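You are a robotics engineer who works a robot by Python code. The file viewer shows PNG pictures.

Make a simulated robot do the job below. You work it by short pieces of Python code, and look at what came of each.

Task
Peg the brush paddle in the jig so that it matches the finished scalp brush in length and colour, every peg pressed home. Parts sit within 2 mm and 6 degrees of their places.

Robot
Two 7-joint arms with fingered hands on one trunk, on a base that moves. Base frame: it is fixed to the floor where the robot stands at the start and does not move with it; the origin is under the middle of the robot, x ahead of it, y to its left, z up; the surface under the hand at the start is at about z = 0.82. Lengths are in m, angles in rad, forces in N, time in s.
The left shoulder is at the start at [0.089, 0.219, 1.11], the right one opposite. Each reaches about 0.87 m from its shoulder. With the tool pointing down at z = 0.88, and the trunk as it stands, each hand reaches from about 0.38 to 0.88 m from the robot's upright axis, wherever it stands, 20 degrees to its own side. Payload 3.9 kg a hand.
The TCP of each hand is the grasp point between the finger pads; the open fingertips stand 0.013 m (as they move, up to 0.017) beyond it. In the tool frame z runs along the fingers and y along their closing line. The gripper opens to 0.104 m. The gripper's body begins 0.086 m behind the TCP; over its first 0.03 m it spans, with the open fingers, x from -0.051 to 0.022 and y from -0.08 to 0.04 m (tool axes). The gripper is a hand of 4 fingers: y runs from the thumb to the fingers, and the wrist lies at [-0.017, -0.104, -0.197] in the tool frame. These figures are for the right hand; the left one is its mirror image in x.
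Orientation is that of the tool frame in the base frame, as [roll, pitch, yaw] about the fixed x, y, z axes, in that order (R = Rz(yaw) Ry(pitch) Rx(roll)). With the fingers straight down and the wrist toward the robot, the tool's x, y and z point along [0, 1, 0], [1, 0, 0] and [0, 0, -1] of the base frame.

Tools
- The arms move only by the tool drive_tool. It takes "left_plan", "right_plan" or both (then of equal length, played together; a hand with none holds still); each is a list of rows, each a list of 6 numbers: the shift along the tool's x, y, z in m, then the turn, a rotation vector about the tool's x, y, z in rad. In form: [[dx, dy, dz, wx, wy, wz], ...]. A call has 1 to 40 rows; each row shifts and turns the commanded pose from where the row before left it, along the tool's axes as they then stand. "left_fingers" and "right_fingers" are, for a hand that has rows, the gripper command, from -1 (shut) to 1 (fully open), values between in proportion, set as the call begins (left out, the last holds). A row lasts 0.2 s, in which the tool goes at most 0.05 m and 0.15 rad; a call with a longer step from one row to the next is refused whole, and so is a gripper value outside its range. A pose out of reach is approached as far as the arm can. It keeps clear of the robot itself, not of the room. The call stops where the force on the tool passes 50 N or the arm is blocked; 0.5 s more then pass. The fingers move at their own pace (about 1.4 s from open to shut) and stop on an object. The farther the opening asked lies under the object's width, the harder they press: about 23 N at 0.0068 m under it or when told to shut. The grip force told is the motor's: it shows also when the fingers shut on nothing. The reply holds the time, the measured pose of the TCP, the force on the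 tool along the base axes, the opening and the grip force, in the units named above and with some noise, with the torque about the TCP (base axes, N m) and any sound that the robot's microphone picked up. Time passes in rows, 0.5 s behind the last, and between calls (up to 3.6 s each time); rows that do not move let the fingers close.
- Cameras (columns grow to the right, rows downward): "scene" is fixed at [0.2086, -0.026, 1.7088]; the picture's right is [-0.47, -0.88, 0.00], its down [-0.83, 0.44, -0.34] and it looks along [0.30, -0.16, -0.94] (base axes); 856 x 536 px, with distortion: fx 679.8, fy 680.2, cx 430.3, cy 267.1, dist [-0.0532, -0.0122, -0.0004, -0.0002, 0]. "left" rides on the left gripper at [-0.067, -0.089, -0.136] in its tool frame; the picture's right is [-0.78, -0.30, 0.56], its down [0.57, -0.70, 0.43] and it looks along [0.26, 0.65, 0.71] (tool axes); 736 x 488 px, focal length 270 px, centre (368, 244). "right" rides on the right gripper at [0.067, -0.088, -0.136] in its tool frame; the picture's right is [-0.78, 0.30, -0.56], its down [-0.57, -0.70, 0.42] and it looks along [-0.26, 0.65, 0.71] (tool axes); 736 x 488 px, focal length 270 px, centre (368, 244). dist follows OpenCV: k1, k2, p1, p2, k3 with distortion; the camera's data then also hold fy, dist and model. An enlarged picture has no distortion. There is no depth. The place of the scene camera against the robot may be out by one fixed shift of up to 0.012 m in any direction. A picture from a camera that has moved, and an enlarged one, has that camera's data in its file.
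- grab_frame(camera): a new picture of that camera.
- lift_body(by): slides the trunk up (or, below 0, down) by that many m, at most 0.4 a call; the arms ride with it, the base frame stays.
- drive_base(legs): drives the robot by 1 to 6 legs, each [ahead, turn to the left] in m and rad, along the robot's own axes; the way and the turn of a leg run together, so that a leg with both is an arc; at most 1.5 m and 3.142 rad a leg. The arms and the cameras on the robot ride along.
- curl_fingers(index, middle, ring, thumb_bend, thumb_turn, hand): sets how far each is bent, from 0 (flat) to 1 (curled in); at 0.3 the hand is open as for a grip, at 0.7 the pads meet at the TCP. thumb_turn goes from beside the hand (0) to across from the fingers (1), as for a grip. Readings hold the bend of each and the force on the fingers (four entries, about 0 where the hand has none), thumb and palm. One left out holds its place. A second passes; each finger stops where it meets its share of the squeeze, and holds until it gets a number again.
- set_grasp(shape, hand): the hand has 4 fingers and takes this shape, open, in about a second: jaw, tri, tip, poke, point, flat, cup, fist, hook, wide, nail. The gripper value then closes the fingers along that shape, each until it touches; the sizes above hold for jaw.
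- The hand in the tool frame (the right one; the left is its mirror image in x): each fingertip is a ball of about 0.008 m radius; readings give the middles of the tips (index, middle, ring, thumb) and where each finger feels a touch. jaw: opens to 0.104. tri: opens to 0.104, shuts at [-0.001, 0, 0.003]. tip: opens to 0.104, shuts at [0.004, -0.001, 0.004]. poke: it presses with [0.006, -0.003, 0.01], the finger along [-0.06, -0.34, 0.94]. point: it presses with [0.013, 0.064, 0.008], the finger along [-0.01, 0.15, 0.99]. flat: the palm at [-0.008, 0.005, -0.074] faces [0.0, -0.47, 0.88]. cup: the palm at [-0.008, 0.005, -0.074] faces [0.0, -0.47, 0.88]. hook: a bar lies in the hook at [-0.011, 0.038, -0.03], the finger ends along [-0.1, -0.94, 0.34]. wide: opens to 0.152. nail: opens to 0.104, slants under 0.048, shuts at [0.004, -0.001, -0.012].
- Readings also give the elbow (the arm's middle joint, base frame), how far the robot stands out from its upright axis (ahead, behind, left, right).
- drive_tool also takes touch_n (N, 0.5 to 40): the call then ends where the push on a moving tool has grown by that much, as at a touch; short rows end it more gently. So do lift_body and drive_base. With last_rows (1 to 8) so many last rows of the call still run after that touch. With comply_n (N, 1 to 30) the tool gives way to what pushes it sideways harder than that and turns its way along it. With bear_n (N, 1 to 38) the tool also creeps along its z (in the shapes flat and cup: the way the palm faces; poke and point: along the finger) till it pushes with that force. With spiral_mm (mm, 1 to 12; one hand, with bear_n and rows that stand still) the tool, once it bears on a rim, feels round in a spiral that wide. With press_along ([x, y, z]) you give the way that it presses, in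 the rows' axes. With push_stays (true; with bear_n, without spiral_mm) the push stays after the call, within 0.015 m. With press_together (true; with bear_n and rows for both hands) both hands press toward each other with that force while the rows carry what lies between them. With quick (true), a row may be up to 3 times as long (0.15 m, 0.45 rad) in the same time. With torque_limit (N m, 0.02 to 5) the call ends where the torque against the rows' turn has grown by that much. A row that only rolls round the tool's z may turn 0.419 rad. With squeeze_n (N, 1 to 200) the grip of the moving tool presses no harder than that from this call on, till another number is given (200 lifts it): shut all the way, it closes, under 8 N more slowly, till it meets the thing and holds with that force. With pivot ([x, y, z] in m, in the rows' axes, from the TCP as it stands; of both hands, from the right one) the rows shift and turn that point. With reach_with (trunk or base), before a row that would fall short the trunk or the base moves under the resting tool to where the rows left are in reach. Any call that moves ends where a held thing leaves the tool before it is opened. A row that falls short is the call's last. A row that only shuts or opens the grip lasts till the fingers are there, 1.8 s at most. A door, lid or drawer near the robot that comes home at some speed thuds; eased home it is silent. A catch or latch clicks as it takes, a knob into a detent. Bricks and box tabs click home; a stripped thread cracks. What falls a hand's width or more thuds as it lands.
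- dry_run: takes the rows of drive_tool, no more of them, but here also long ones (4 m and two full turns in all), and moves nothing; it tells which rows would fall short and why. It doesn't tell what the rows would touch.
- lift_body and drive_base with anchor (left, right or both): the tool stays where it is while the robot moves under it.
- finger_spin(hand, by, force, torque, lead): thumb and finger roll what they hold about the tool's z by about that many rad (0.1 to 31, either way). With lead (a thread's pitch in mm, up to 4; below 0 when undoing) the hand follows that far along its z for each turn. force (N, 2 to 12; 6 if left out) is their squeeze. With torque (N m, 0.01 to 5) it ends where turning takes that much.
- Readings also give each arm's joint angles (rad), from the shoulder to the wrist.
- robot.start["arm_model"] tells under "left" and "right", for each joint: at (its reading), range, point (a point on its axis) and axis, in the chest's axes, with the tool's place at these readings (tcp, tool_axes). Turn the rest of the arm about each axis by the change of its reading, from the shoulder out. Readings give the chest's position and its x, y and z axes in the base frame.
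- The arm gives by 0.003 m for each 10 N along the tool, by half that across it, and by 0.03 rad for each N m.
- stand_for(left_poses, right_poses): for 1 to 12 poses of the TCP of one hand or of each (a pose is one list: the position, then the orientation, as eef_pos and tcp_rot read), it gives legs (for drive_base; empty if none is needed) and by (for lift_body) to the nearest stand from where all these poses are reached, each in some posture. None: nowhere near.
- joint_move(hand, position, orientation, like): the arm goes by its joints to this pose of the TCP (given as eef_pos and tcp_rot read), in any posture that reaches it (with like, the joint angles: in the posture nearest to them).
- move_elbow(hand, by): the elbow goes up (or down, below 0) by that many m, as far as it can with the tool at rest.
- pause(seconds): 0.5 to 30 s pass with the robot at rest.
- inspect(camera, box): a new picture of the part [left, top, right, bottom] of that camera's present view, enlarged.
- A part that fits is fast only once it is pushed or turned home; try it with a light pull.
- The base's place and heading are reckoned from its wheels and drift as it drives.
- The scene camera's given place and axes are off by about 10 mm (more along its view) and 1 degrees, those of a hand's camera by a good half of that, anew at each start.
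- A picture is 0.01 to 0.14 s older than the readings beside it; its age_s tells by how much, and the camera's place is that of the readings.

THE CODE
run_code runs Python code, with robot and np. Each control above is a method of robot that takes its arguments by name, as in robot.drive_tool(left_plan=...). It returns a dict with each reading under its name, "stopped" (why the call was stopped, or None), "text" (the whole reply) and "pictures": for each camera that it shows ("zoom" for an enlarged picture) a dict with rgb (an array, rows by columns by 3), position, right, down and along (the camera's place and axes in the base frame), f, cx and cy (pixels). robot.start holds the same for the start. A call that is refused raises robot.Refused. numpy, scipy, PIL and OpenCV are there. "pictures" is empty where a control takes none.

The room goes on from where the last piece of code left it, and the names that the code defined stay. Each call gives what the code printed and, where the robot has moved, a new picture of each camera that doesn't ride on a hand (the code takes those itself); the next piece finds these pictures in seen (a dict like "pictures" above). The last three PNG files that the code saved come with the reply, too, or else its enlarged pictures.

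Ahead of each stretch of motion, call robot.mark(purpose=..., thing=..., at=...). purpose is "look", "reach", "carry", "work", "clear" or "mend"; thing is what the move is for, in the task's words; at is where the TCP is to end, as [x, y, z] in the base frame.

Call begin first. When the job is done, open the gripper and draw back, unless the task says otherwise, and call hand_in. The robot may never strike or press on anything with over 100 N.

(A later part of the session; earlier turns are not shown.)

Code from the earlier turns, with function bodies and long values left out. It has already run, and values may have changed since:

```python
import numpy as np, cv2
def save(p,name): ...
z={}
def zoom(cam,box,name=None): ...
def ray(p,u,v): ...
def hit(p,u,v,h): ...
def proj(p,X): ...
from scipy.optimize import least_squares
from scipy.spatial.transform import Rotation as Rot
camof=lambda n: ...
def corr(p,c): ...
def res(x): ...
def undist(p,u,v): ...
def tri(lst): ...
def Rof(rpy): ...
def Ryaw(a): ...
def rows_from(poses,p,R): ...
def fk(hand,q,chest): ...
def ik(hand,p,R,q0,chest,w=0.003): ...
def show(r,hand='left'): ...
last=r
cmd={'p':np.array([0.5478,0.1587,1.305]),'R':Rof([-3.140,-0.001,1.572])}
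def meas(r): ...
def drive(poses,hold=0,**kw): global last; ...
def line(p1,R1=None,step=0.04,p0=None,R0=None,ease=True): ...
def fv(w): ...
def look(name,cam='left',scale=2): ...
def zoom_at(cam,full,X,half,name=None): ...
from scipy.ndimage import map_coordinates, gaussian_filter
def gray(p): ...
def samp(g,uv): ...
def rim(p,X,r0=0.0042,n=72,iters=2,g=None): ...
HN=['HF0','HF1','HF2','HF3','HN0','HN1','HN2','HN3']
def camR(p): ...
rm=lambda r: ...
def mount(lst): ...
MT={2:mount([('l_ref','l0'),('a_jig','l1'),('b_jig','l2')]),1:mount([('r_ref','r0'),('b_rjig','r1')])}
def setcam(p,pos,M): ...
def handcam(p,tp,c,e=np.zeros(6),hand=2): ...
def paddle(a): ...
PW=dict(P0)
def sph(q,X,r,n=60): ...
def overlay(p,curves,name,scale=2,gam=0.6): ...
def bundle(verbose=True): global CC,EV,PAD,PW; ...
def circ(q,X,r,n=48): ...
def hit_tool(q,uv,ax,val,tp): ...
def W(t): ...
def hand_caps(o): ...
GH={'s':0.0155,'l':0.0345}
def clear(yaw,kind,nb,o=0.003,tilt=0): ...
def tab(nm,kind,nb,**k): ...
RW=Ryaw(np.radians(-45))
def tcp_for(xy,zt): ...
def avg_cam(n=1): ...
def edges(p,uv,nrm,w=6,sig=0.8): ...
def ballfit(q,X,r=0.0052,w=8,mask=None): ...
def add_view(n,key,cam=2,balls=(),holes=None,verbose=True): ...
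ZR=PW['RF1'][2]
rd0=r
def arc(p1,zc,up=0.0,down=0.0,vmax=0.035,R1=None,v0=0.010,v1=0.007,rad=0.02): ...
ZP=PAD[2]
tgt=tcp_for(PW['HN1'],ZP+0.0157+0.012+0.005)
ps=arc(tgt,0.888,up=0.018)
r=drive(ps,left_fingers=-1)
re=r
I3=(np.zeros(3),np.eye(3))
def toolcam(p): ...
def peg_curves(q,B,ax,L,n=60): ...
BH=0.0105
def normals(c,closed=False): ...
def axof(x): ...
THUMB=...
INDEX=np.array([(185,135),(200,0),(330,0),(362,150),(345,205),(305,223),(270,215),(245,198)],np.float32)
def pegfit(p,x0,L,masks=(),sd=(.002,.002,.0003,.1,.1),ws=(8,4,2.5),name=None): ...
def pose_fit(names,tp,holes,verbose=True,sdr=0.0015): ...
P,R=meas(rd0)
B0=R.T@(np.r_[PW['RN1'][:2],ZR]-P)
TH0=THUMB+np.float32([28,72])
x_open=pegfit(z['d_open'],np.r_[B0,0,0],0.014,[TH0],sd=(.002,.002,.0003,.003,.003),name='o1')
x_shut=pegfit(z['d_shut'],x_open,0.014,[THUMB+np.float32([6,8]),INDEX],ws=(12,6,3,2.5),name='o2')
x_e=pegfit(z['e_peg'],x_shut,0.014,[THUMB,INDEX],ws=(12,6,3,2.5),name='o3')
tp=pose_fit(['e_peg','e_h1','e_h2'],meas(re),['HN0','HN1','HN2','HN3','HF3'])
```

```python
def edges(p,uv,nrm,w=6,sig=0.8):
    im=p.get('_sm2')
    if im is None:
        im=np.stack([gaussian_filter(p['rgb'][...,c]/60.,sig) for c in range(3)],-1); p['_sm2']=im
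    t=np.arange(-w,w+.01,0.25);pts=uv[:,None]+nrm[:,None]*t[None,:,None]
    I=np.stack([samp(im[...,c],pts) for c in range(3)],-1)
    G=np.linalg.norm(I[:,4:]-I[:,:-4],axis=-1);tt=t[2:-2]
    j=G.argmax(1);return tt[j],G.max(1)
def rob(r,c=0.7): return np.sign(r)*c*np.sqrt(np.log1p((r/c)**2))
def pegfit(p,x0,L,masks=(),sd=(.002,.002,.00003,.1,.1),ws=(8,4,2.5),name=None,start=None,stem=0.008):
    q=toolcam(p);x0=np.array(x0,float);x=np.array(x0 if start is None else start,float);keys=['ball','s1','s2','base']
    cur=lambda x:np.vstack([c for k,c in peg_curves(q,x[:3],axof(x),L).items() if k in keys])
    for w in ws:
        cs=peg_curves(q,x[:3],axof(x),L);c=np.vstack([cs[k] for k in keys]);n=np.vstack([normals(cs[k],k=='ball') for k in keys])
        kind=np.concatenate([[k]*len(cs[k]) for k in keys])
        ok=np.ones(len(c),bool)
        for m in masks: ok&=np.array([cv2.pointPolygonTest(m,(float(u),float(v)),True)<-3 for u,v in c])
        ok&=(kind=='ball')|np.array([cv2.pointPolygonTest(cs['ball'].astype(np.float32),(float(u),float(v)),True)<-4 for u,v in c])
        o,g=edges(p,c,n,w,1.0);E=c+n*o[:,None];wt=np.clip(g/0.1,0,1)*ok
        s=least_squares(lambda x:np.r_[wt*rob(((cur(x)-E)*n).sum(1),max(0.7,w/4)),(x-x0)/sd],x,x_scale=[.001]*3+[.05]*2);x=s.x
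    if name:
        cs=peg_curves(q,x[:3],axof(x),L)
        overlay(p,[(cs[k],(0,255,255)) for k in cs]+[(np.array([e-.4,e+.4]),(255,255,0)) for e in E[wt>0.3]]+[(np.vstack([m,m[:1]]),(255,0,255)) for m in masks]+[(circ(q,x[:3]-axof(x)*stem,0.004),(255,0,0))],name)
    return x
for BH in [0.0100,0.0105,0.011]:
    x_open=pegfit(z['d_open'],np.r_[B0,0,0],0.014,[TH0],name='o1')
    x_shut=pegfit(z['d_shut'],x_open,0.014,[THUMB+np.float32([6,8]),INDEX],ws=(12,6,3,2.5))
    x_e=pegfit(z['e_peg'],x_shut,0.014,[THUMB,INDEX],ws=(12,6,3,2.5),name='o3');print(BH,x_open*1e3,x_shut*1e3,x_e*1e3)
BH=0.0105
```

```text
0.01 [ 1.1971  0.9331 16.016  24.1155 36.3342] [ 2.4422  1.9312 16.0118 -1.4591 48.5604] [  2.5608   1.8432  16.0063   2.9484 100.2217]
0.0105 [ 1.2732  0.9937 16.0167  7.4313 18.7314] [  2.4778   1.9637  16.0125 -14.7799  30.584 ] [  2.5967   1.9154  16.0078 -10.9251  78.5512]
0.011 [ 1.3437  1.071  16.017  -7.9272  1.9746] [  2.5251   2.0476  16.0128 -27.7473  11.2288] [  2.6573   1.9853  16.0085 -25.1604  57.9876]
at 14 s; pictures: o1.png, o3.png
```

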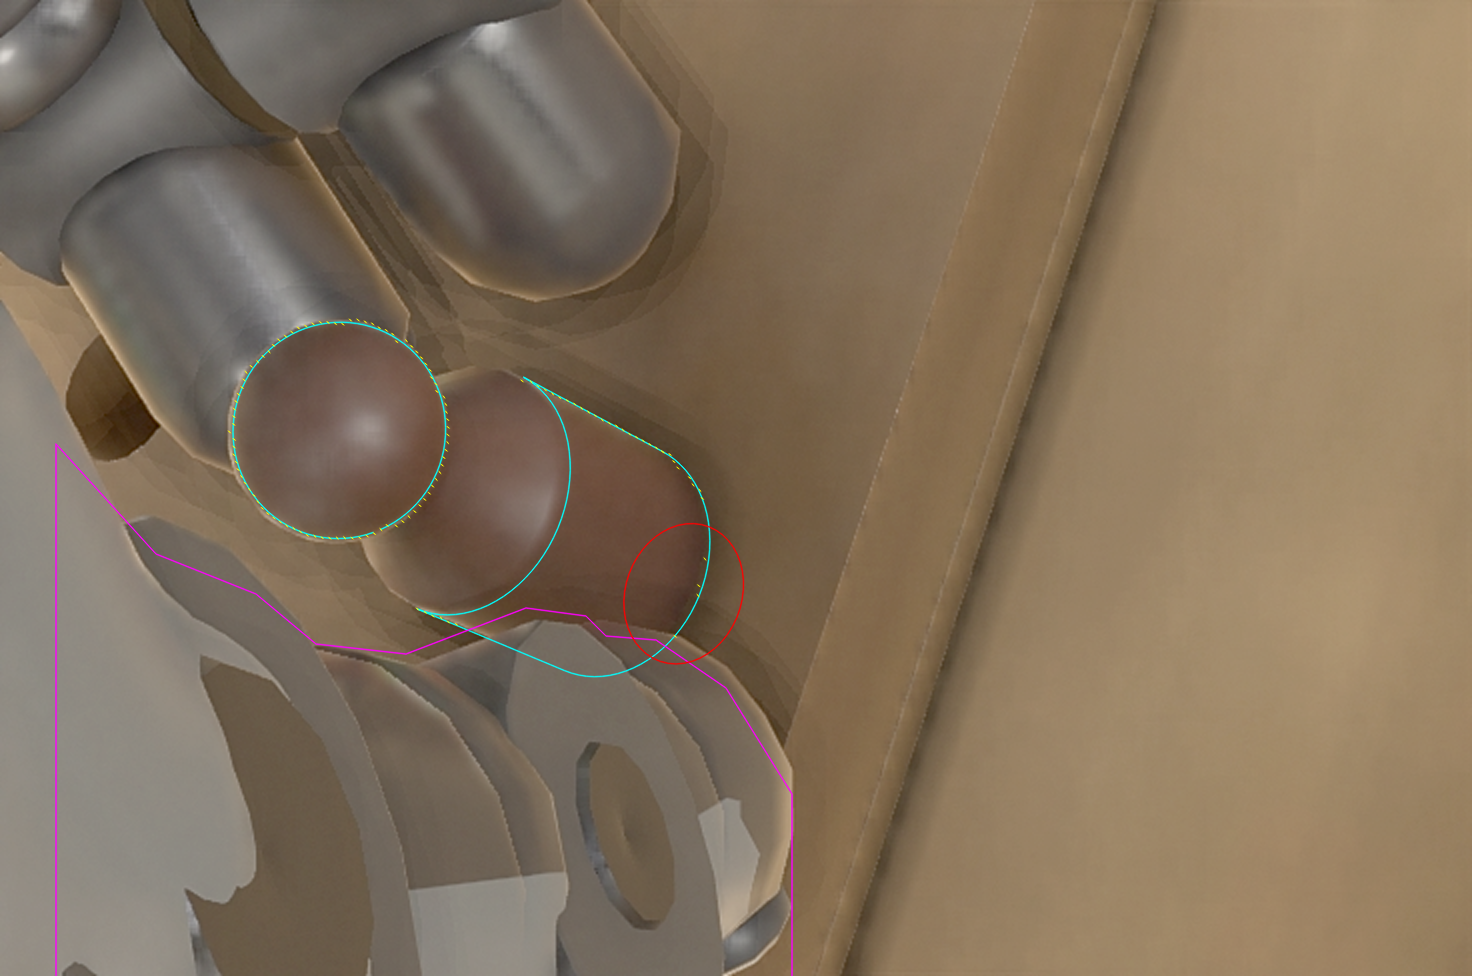

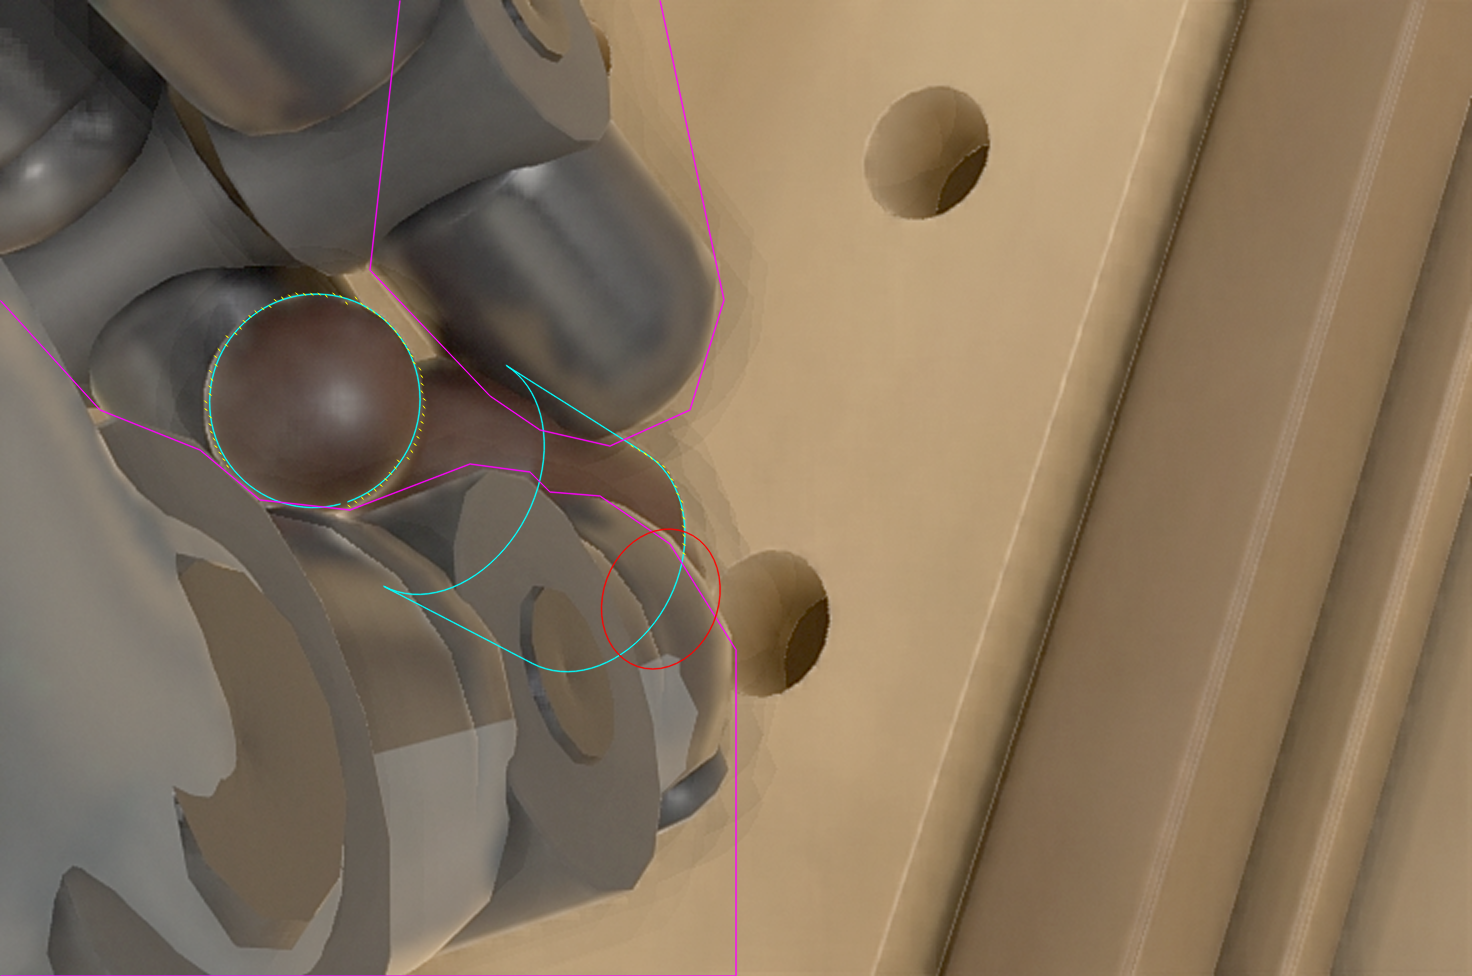

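```python
BH=0.0108
zoom('scene',[320,300,420,390],'e_sc');zoom('right',[0,300,100,390],'e_r')
```

```text
at 14 s; pictures: e_sc.png, e_r.png
```

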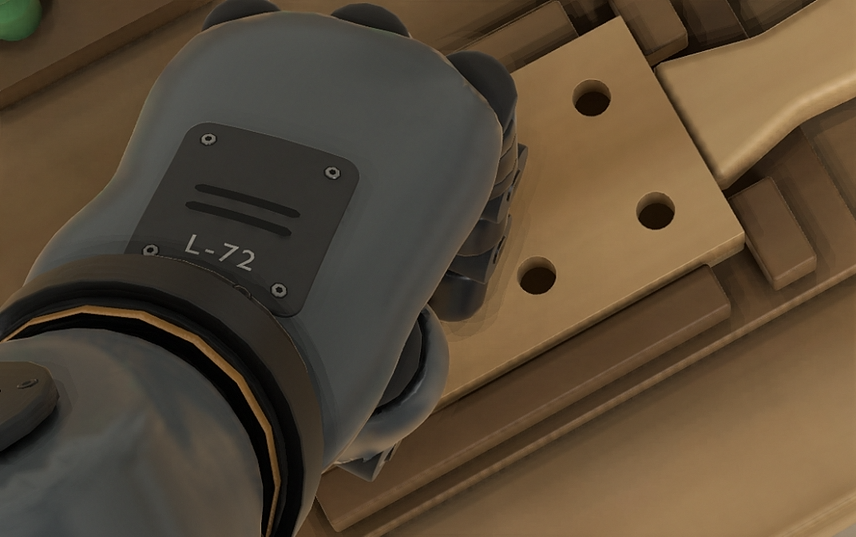

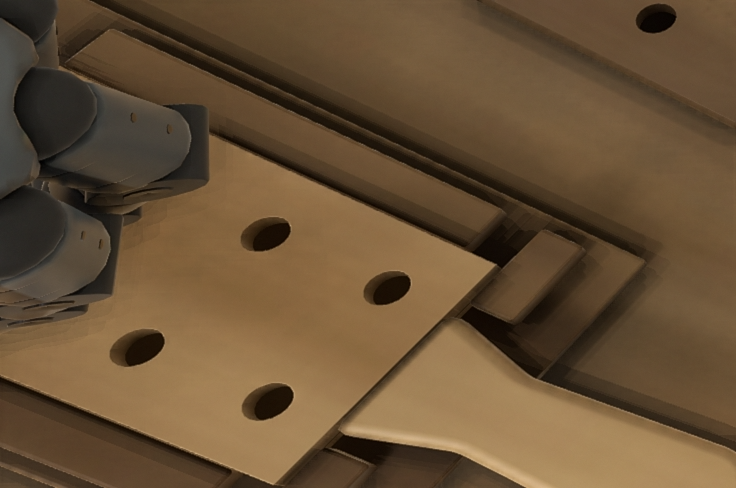

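```python
def upright(R,ax):
    a=R@ax;v=np.cross(a,[0,0,1.]);return Rot.from_rotvec(v/np.linalg.norm(v)*np.arcsin(np.linalg.norm(v))).as_matrix()@R
def insert_plan(tp,B,ax,hole,hs):
    Rn=upright(tp[1],ax);dp=cmd['p']-tp[0];dR=cmd['R']@tp[1].T
    return [(hole+[0,0,h]-Rn@B+dp,dR@Rn) for h in hs]
B=np.array([0.0020,0.0012,0.0147]);ax=axof([0,0,0,-0.018,0.062])
print('cmd-actual',(cmd['p']-tp[0])*1e3,Rot.from_matrix(cmd['R']@tp[1].T).as_rotvec())
ps=insert_plan(tp,B,ax,PW['HN1'],[0.015,0.0125,0.010,0.0075,0.005,0.0025,0.0])
robot.mark(purpose='carry',thing='short brown peg',at=[float(a) for a in ps[-1][0]])
r=drive(ps,touch_n=5);print(r['left_touch'],r['text'][:300]);rf=r
zoom('left',[325,260,445,345],'f_peg');z['f_h1']=zoom('left',[325,195,445,285]);z['f_h2']=zoom('left',[310,300,430,385])
tp=pose_fit(['f_peg','f_h1','f_h2'],meas(r),['HN0','HN2','HN3','HF3'])
print('hole in tool',tp[1].T@(PW['HN1']-tp[0]))
x_f=pegfit(z['f_peg'],np.r_[B,-0.018,0.062],0.014,[THUMB,INDEX],ws=(12,6,3,2.5),name='o3');print(x_f*1e3)
```

```text
cmd-actual [-0.8307 -0.7077 -0.1107] [ 0.0015  0.0003 -0.0036]
stopped: stopped in row 7 (left hand): the force on the tool changed by as much as was asked; the commanded pose now lies on the row's line, as far along as the tool got t 15.9 pos [ 0.4023 -0.0494  0.8618] err mm [0. 0. 0.] rot err [0. 0. 0.] 
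  F [-0.6, 0.2, -1.3] w 0.0049 grip 14.6 ff [8.4, 9.5, 0.0, 0.0, 14.2, 0.0] 
  tips [[-0.0063, 0.0078, 0.0043], [0.0104, 0.0089, 0.0031], [0.0302, -0.0043, -0.0641], [0.0003, -0.0102, 0.0024]]
[[-0.0024, 0.0044, 0.0028], [0.0066, 0.0066, 0.0035], None, [-0.0004, -0.0035, 0.003]] clock: 15.9
left_eef_pos: [0.4023, -0.0494, 0.8618]
left_tcp_rot: [3.08, 0.02, 0.785]
left_force: [-0.6, 0.2, -1.3]
left_wrist_torque: [-0.01, 0.01, 0.0]
left_width: 0.0049
left_finger_force: 14.6
left_shape: tri
left_bend: [0.7, 0.7, 1.0, 0.67, 1.0]
left_finger forces: [8.4, 9.5, 0.0, 0.0, 14.2, 0.
holes ['HN2', 'HN2', 'HN3', 'HF3', 'HN0'] e [ 0.17  0.88 -0.73  0.81  0.34 -1.  ] rms 0.65
hole in tool [0.0028 0.0005 0.0199]
[  2.6845   1.3522  14.6927 -55.854   73.2537]
at 16 s; pictures: scene, f_peg.png, o3.png
```

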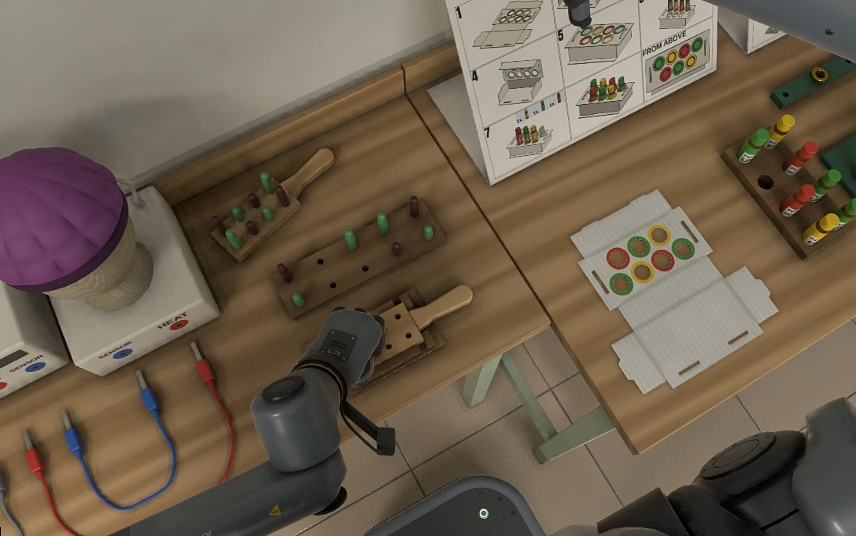

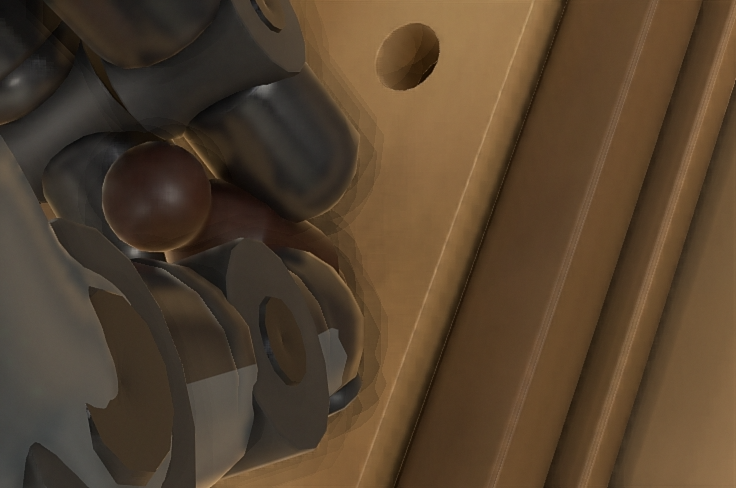

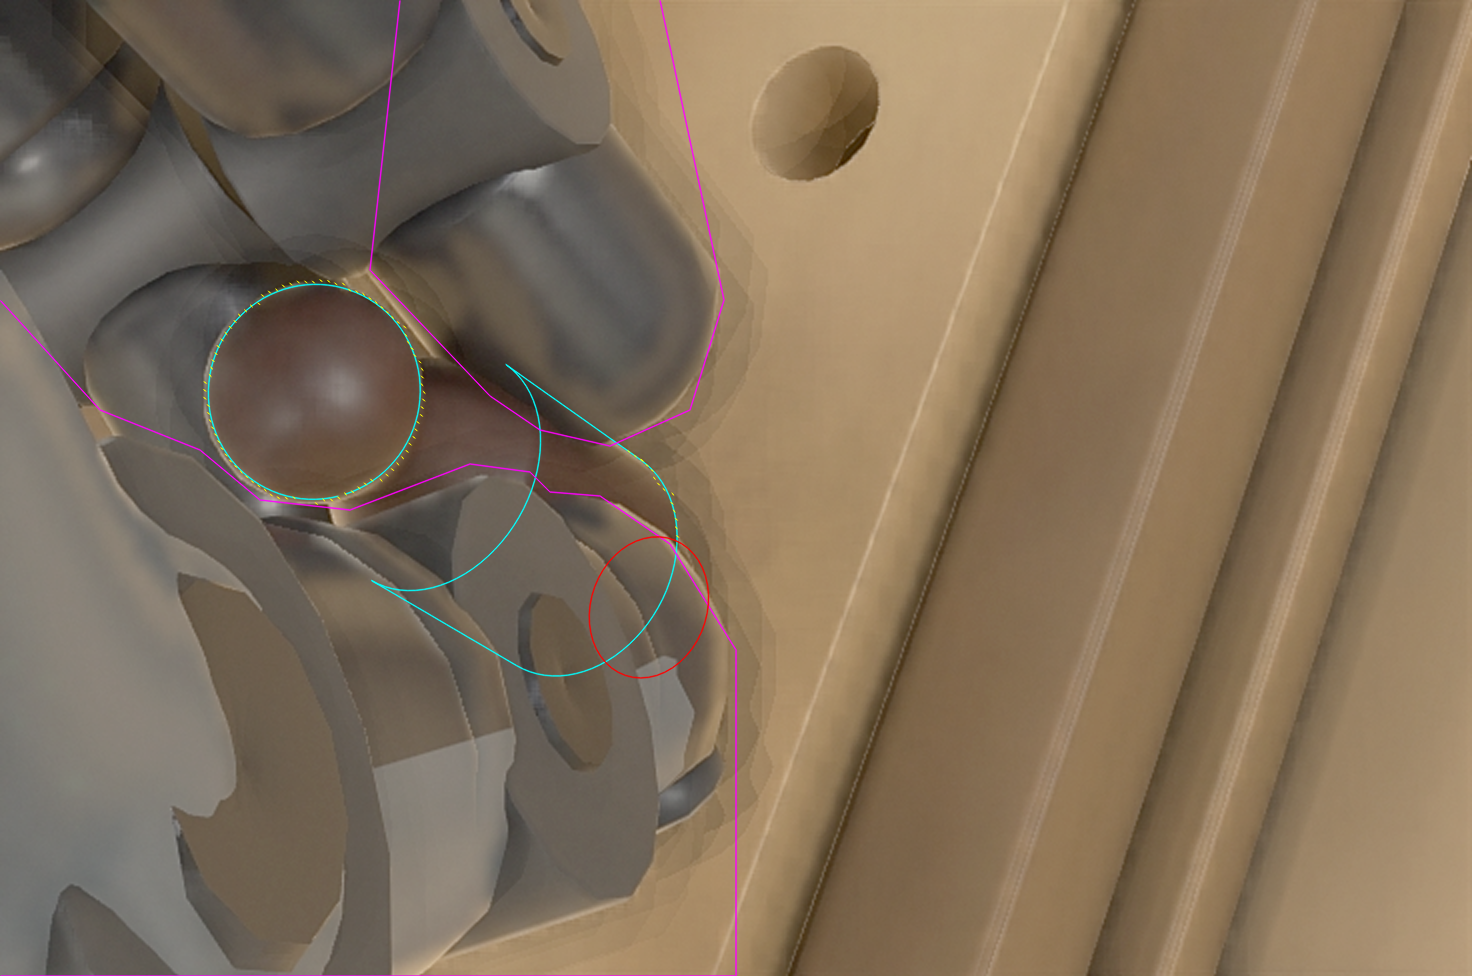

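```python
def downdir(): return [float(a) for a in cmd['R'].T@np.array([0,0,-1.])]
robot.mark(purpose='work',thing='short brown peg',at=[float(a) for a in cmd['p']-[0,0,0.005]])
r=drive([],hold=6,bear_n=14,press_along=downdir());print(r['text'][:900]);rg=r
def check(hole,holes,x0,L=0.014,masks=None,name='o3'):
    zoom('left',[325,260,445,345],'g_peg');z['g_h1']=zoom('left',[325,185,445,275]);z['g_h2']=zoom('left',[310,310,430,395])
    tp=pose_fit(['g_peg','g_h1','g_h2'],meas(last),holes)
    print('hole in tool',tp[1].T@(PW[hole]-tp[0])*1e3,'up',tp[1][2]*1e3)
    x=pegfit(z['g_peg'],x0,L,masks or [THUMB,INDEX],ws=(12,6,3,2.5),name=name);print('peg',x*1e3)
    return tp,x
tp,x=check('HN1',['HN0','HN2','HN3','HF3'],x_f)
```

```text
stopped: None t 17.4 pos [ 0.4035 -0.0505  0.8549] err mm [0. 0. 0.] rot err [0. 0. 0.] 
  F [-1.7, 2.0, 12.1] w 0.0056 grip 14.6 ff [8.4, 10.7, 0.0, 0.0, 18.8, 0.0] 
  tips [[-0.0063, 0.0078, 0.0043], [0.0115, 0.0081, 0.0031], [0.0302, -0.0043, -0.0641], [0.0003, -0.0102, 0.0024]]
clock: 17.4
left_eef_pos: [0.4035, -0.0505, 0.8549]
left_tcp_rot: [3.072, 0.017, 0.782]
left_force: [-1.7, 2.0, 12.1]
left_mean force: [-1.2, 1.46, 8.27]
left_wrist_torque: [0.08, -0.01, 0.02]
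left_width: 0.0056
left_finger_force: 14.6
left_shape: tri
left_bend: [0.7, 0.7, 1.0, 0.67, 1.0]
left_finger forces: [8.4, 10.7, 0.0, 0.0, 18.8, 0.0]
left_fingertips: [[-0.0063, 0.0078, 0.0043], [0.0115, 0.0081, 0.0031], [0.0302, -0.0043, -0.0641], [0.0003, -0.0102, 0.0024]]
left_touch: [[-0.0029, 0.0054, 0.003], [0.0071, 0.0043, 0.0039], -, [0.0006, -0.0054, 0.003]]
left_joint angles: [0.759, 0.794, -1.517, 2.14, 0.157, -0.909, 1.086]
left_elbow: [0.2712, 0.3851, 1.1049]
right_eef_pos: [0.5181, -0.3108, 1.2839]
right_tcp_rot: [3.139, -0.001, 1.572]
right_force: [-0.2, 0.4, 0.6]
right_mean force: [-0.27, -0.01, -0.02]
right_wrist_torque: [-0.01, -0.03, 0.0]
right_width: 0.1036
right_finger_force: 0
holes ['HN2', 'HN2', 'HN3', 'HF3', 'HN0'] e [-0.57  1.64 -0.25 -0.06  0.13  0.44] rms 0.91
hole in tool [ 2.5438  0.2355 13.4664] up [ -17.1363   69.477  -997.4364]
peg [  3.2102   1.5093  14.6859 -56.9915  85.4642]
at 17 s; pictures: scene, g_peg.png, o3.png
```

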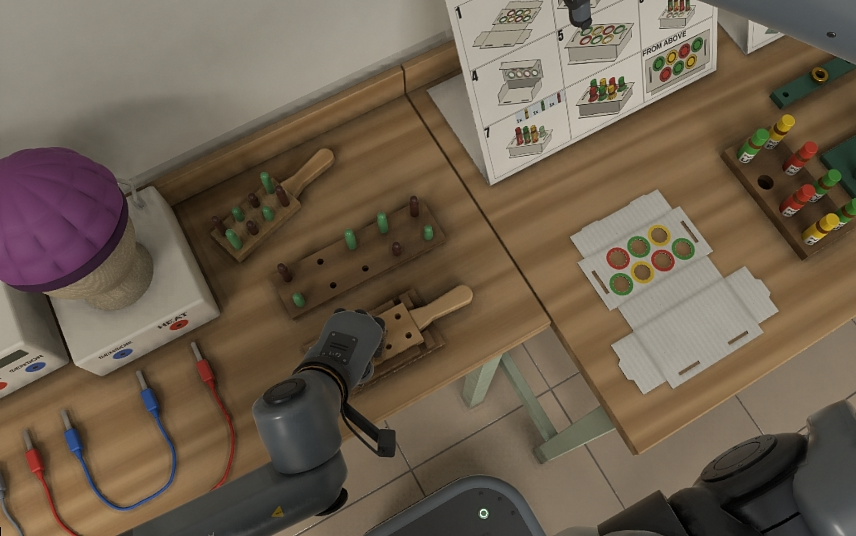

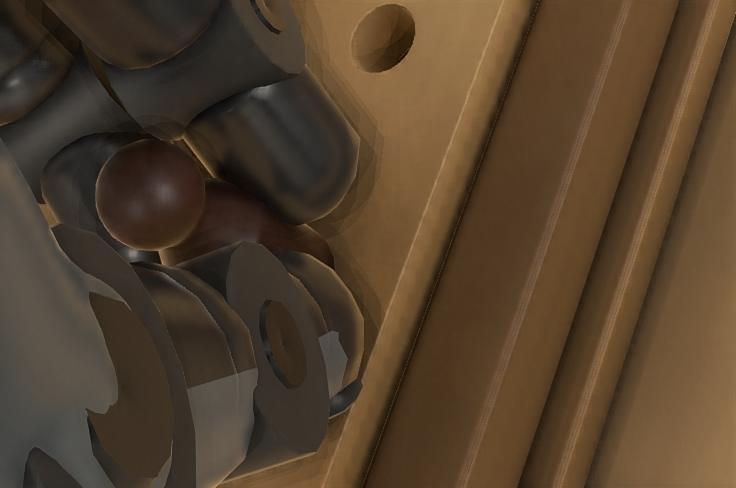

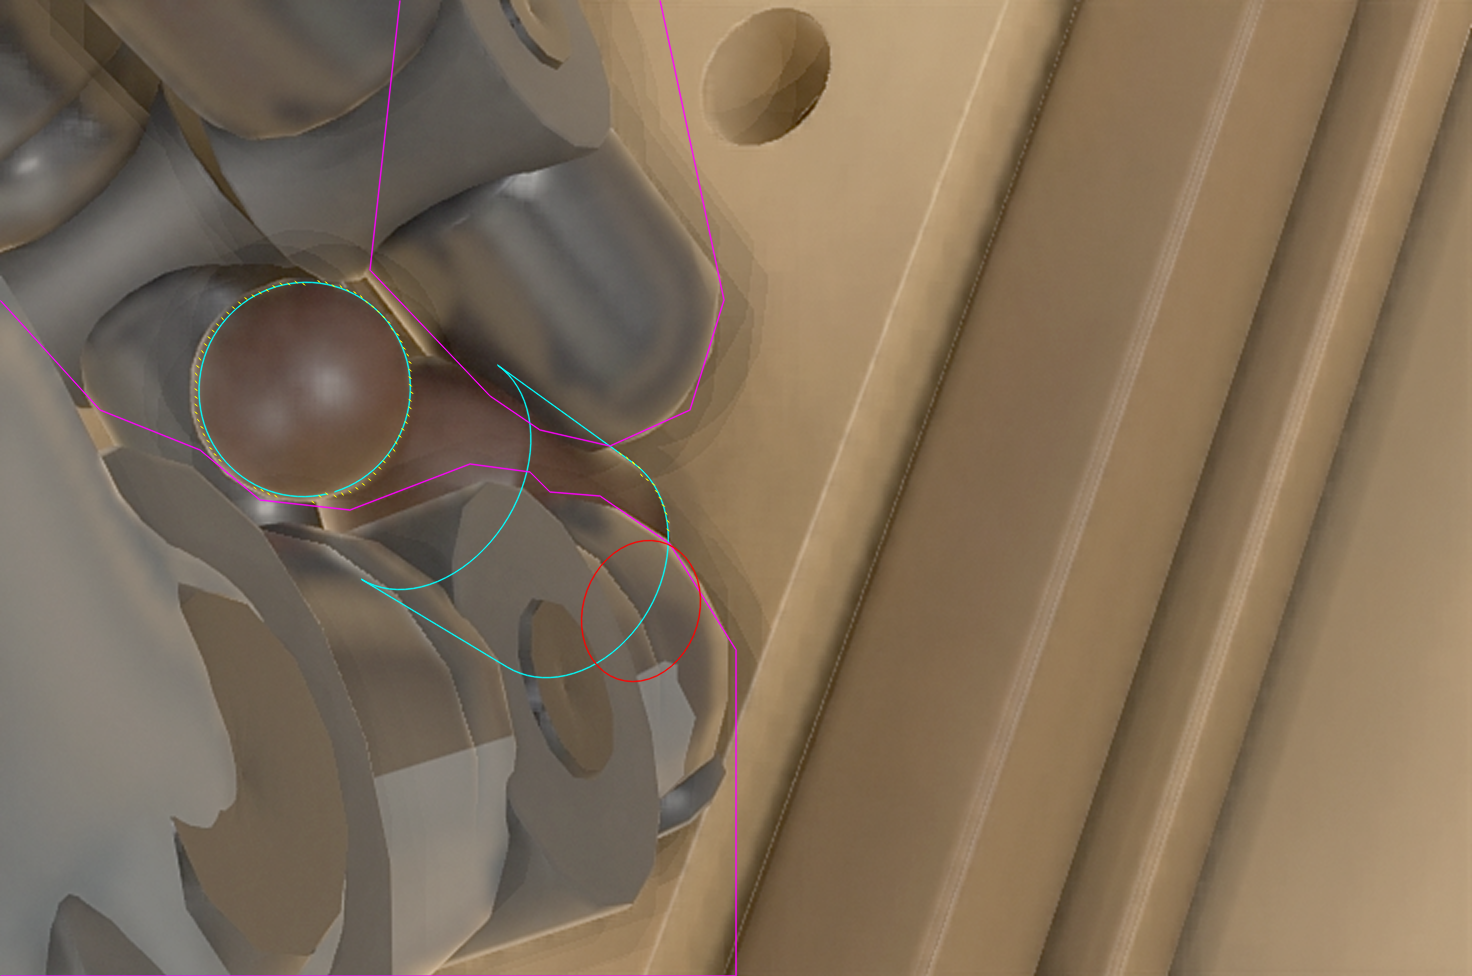

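```python
def extra(r): print({k:r[k] for k in r if k not in robot.start and not k.startswith('right')},'|',r['text'].split('\n')[-3:])
extra(rg)
r=drive([],hold=5,bear_n=22,press_along=downdir(),squeeze_n=22,left_fingers=-1);extra(r)
tp,x=check('HN1',['HN0','HN2','HN3','HF3'],x_f)
def gap(tp,x,hole):
    c=MT[2][0]+CC[2][:3];H=tp[1].T@(PW[hole]-tp[0]);up=tp[1][2];d=x[:3]-c;d/=np.linalg.norm(d)
    A=np.c_[up,-d];s=np.linalg.lstsq(A,c-H,rcond=None)[0];print('gap mm %.2f, miss %.2f'%(s[0]*1e3,np.linalg.norm(A@s-(c-H))*1e3));return s[0]
gap(tp,x,'HN1')
```

```text
{'left_mean force': [-1.2, 1.46, 8.27], 'left_touch': [[-0.0029, 0.0054, 0.003], [0.0071, 0.0043, 0.0039], None, [0.0006, -0.0054, 0.003]], "left joints allow a turn about the tool's z of": [2.793, -1.571], 'heard': 'snap'} | ['chest position: [-0.0002, 0.0005, 1.2492]', 'chest axes: [[1.0, 0.0002, 0.0012], [-0.0002, 1.0, -0.0006], [-0.0012, 0.0006, 1.0]]', 'heard: snap']
stopped: None t 18.6 pos [ 0.4035 -0.0505  0.8548] err mm [0. 0. 0.] rot err [0. 0. 0.] 
  F [-2.3, 4.1, 21.4] w 0.004 grip 21.7 ff [11.7, 14.9, 0.1, 0.0, 33.2, 0.0] 
  tips [[-0.0073, 0.0071, 0.0035], [0.0115, 0.0081, 0.0031], [0.0302, -0.0043, -0.0641], [0.0003, -0.0102, 0.0024]]
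{'left_mean force': [-1.81, 3.59, 20.36], 'left_touch': [[-0.0029, 0.0035, 0.0025], [0.0071, 0.0046, 0.0057], None, [-0.0013, -0.0061, 0.0055]], "left joints allow a turn about the tool's z of": [2.793, -1.571]} | ['stands out: [0.595, 0.235, 0.453, 0.531]', 'chest position: [-0.0032, 0.0017, 1.2472]', 'chest axes: [[1.0, 0.0002, 0.0019], [-0.0002, 1.0, -0.0008], [-0.0019, 0.0008, 1.0]]']
holes ['HN2', 'HN2', 'HN3', 'HF3', 'HN0'] e [-0.61  1.6  -0.2   0.36  0.19 -0.36] rms 0.91
hole in tool [ 2.6067  0.214  13.4214] up [ -17.8781   71.1358 -997.3064]
peg [  3.267    1.4729  14.6856 -46.1675  92.1852]
gap mm 0.61, miss 0.29
at 19 s; pictures: scene, g_peg.png, o3.png
```

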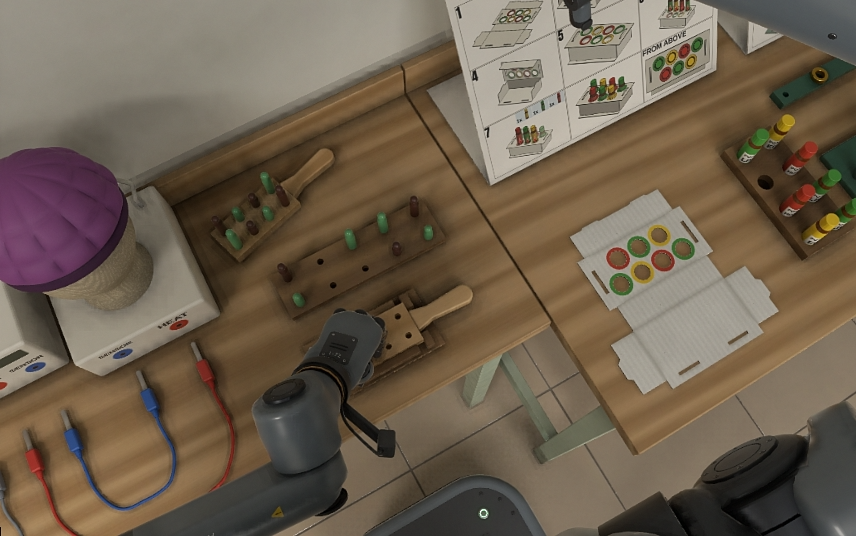

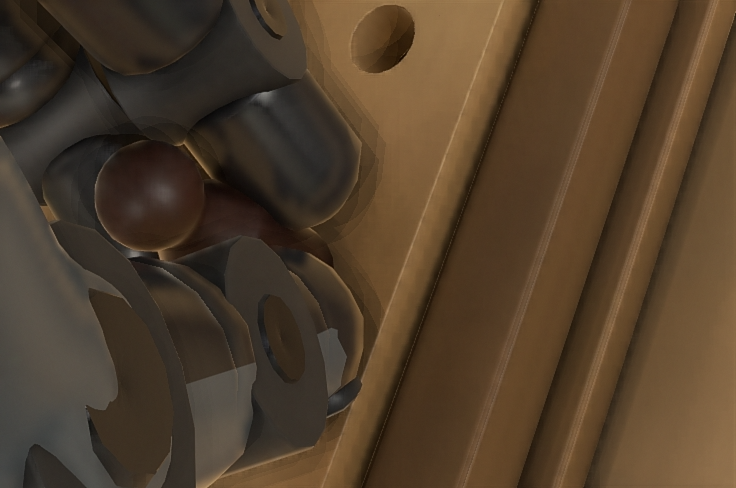

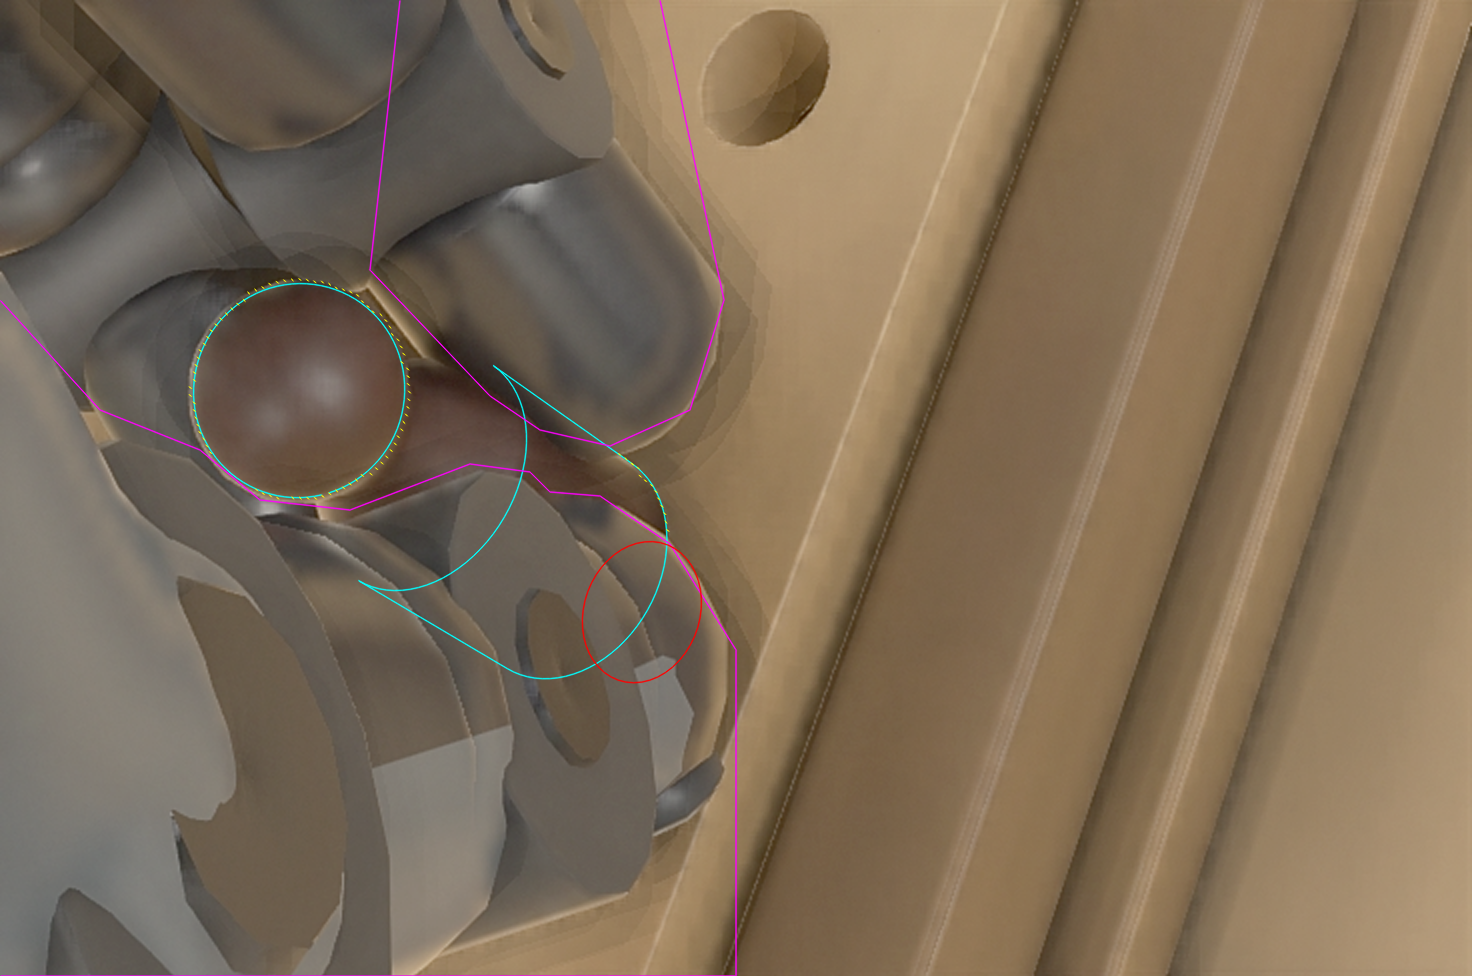

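```python
UP=axof([0,0,0,-0.02,0.07])
def Rw(yaw,up=UP): return upright(Ryaw(np.radians(yaw)),up)
def clear2(R,kind,nb,o=0.003,off=(0,0),det=False):
    S_=hand_caps(o);X=(S_[:,:3]-[0.0015,0,0.004])@R.T+[off[0],off[1],GH[kind]-0.004];C=np.full(len(X),0.02)
    for (x,y,k) in nb:
        h=0.014 if k=='s' else 0.034;d=np.hypot(X[:,0]-x,X[:,1]-y)
        c1=np.hypot(np.maximum(d-.0065,0),np.maximum(X[:,2]-h,0))-S_[:,3]
        c2=np.hypot(d,np.maximum(X[:,2]-h-.011,0))-.0053-S_[:,3]
        C=np.minimum(C,np.minimum(c1,c2))
    C=C.reshape(-1,18).min(1)*1e3
    return C.round(1) if det else round(float(C.min()),1)
for y in [0,-35,-40,-42.5,-45,-47.5,-50]:
    print(y,'pick',clear2(Rw(y),'s',[(.04,0,'l'),(.04,-.05,'l'),(.04,.05,'l')],det=True),'roll',clear2(Rw(y,axof([0,0,0,0.04,0.07])),'s',[(.04,0,'l'),(.04,-.05,'l'),(.04,.05,'l')],det=True),'lastHF2',clear2(Rw(y),'s',[(-.03,0,'s'),(0,.03,'s'),(-.03,.03,'s')],det=True))
```

```text
0 pick [ 1.4  0.7 20.  19.9] roll [ 2.8 -0.5 20.  20. ] lastHF2 [ 20.   10.3 -12.1   6.8]
-35 pick [17.8 -2.  20.   8.8] roll [17.2 -0.1 20.   8.3] lastHF2 [20.  20.   0.6 12.4]
-40 pick [18.5 -0.1 20.   5.9] roll [18.3  1.9 20.   5.7] lastHF2 [20.  20.  -0.5 13.3]
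-42.5 pick [19.   1.  20.   4.5] roll [19.1  2.7 20.   4.4] lastHF2 [20.  20.  -0.9 13.8]
-45 pick [19.7  2.2 20.   3.1] roll [19.9  3.7 20.   3.1] lastHF2 [20.  20.  -1.1 14.4]
-47.5 pick [20.   3.1 20.   1.7] roll [20.   4.6 20.   1.8] lastHF2 [20.  20.  -1.2 14.9]
-50 pick [20.   4.1 20.   0.3] roll [20.   5.5 20.   0.6] lastHF2 [20.  20.  -1.1 15.4]
at 19 s; pictures: none, as the robot has not moved
```

```python
RW=Rw(-45)
KIND={k:('l' if k[1]=='F' else 's') for k in ['RF0','RF2','RF3','RF4','RN0','RN1','RN3','RN4']}
LEN={'s':0.014,'l':0.034};GZ={'s':0.0118,'l':0.0300}   # grip height over the shoulder
GP=np.array([0.0019,0.0011,0.0036])                      # grip centre in the tool frame
RH={}
for i,rw in enumerate('FN'):
    for j in range(5): RH['R%s%d'%(rw,j)]=np.array([0.5604-0.04*i+0.00003*j,-0.0529-0.05*(j-1),ZR])
inrack=set(KIND)-{'RN1'};placed={'HN1':'s'}
for k in RH:
    if k not in inrack and k not in ('RF1','RN2'): PW[k]=RH[k].copy()
def grasp_pos(k): return RH[k]+[0,0,GZ[KIND[k]]]-RW@GP
def find_pose(tag,extra_boxes=(),use_paddle=False,verbose=True):
    """tool pose from rack holes and peg heads"""
    tp=meas(last);full=handcam(z['L4'],tp,CC[2]);ob=[]
    T=[(k,'b',RH[k]+[0,0,LEN[KIND[k]]+BH]) for k in inrack]+[(k,'h',RH[k]) for k in RH if k not in inrack]
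    if use_paddle: T+=[(k,'p',PW[k]) for k in HN if k not in placed]
    for k,t,X in T:
        u,v=proj(full,X)
        if not(20<u<716 and 20<v<468) or cv2.pointPolygonTest(HANDMASK,(float(u),float(v)),True)>-5: continue
        p=zoom_at('left',full,X,42);q=handcam(p,tp,CC[2])
        if t=='b':
            f=ballfit(q,X,0.0053,w=12)
            if f[2]<0.5 and np.linalg.norm(f[3]-X)<0.003: ob.append((p,k,X,f[0],1.0))
        else:
            r0=0.00455 if t=='h' else 0.00425;f=rim(q,X,r0)
            if f is not None and f[2]<0.06 and abs(f[1]-r0)<0.0002 and np.linalg.norm(f[4]-X)<0.003: ob.append((p,k,X,f[0],0.7 if t=='h' else 3))
    def res(e): return np.concatenate([rob((proj(handcam(p,tp,CC[2],e),X)-uv)/sd,2) for p,k,X,uv,sd in ob]+[e/([.0005]*3+[.0015]*3)])
    s=least_squares(res,np.zeros(6),x_scale=.001);e=s.x
    if verbose: print('used',[o[1] for o in ob],'e',(e*1e3).round(2),'rms',np.sqrt(np.mean(s.fun**2)).round(2))
    return tp[0]+e[:3],Rot.from_rotvec(e[3:]).as_matrix()@tp[1]
HANDMASK=np.array([(0,245),(255,160),(285,175),(345,208),(372,245),(382,282),(360,300),(345,303),(378,312),(392,335),(385,358),(292,385),(195,335),(100,488),(0,488)],np.float32)
def to_peg(k,open_w=0.0145):
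    g=grasp_pos(k);hz=ZR+LEN[KIND[k]]+0.016+0.012+0.005
    top=max([ZP+LEN[v]+0.016 for v in placed.values()]+[ZR+0.05])
    robot.mark(purpose='clear',thing='placed peg',at=[float(a) for a in cmd['p']+[0,0,0.03]])
    ps=[(cmd['p'],cmd['R'])]+arc(np.r_[g[:2],hz],max(top+0.012+0.010,hz+0.004),up=0.022,down=0.010 if KIND[k]=='s' else 0,R1=RW)
    n=1+next(i for i,(p,_) in enumerate(ps) if np.linalg.norm((p-ps[0][0])[:2])>0.004 or i==len(ps)-2)
    return ps,g
ps,g=to_peg('RN0');print(np.array([p for p,_ in ps]))
robot.mark(purpose='reach',thing='short green peg',at=[float(a) for a in g])
r=drive(ps,left_fingers=fv(0.0155),squeeze_n=15);extra(r)
tp=find_pose('h');print('actual-cmd',(tp[0]-cmd['p'])*1e3,Rot.from_matrix(tp[1]@cmd['R'].T).as_rotvec())
look('L5');zoom('left',[325,240,445,345],'h_peg');zoom('scene',[305,290,425,400],'h_sc')
```

```text
[[ 0.4035 -0.0505  0.8548]
 [ 0.4035 -0.0505  0.8661]
 [ 0.4035 -0.0505  0.883 ]
 [ 0.4172 -0.0449  0.9011]
 [ 0.4461 -0.0329  0.9042]
 [ 0.4754 -0.0209  0.9042]
 [ 0.4995 -0.0109  0.9029]
 [ 0.5144 -0.0048  0.8972]
 [ 0.5182 -0.0032  0.8869]
 [ 0.5182 -0.0032  0.8792]]
stopped: None t 21.9 pos [ 0.5174 -0.0032  0.8679] err mm [ -0.7524   0.0384 -11.2767] rot err [0.0058 0.0059 0.0051] 
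  F [-0.2, 1.1, -0.2] w 0.0153 grip 0.1 ff [0.0, 0.0, 0.0, 0.0, 0.1, 0.0] 
  tips [[-0.0079, 0.0161, 0.0036], [0.0101, 0.0151, 0.0031], [0.0301, -0.0063, -0.0545], [0.0007, -0.0162, 0.0032]]
{"left joints allow a turn about the tool's z of": [0.524, -2.443]} | ['stands out: [0.597, 0.235, 0.462, 0.532]', 'chest position: [0.0001, -0.0008, 1.2482]', 'chest axes: [[1.0, 0.0, -0.0002], [0.0, 1.0, 0.0], [0.0002, 0.0, 1.0]]']
used ['RF4', 'RF3', 'RN4', 'RF2', 'RN3', 'RN1', 'RN2'] e [-0.12  1.73 -0.41  1.1  -0.19 -0.1 ] rms 0.93
actual-cmd [ -0.8688   1.7722 -11.682 ] [0.0069 0.0057 0.005 ]
at 22 s; pictures: scene, L5.png, h_peg.png, h_sc.png
```

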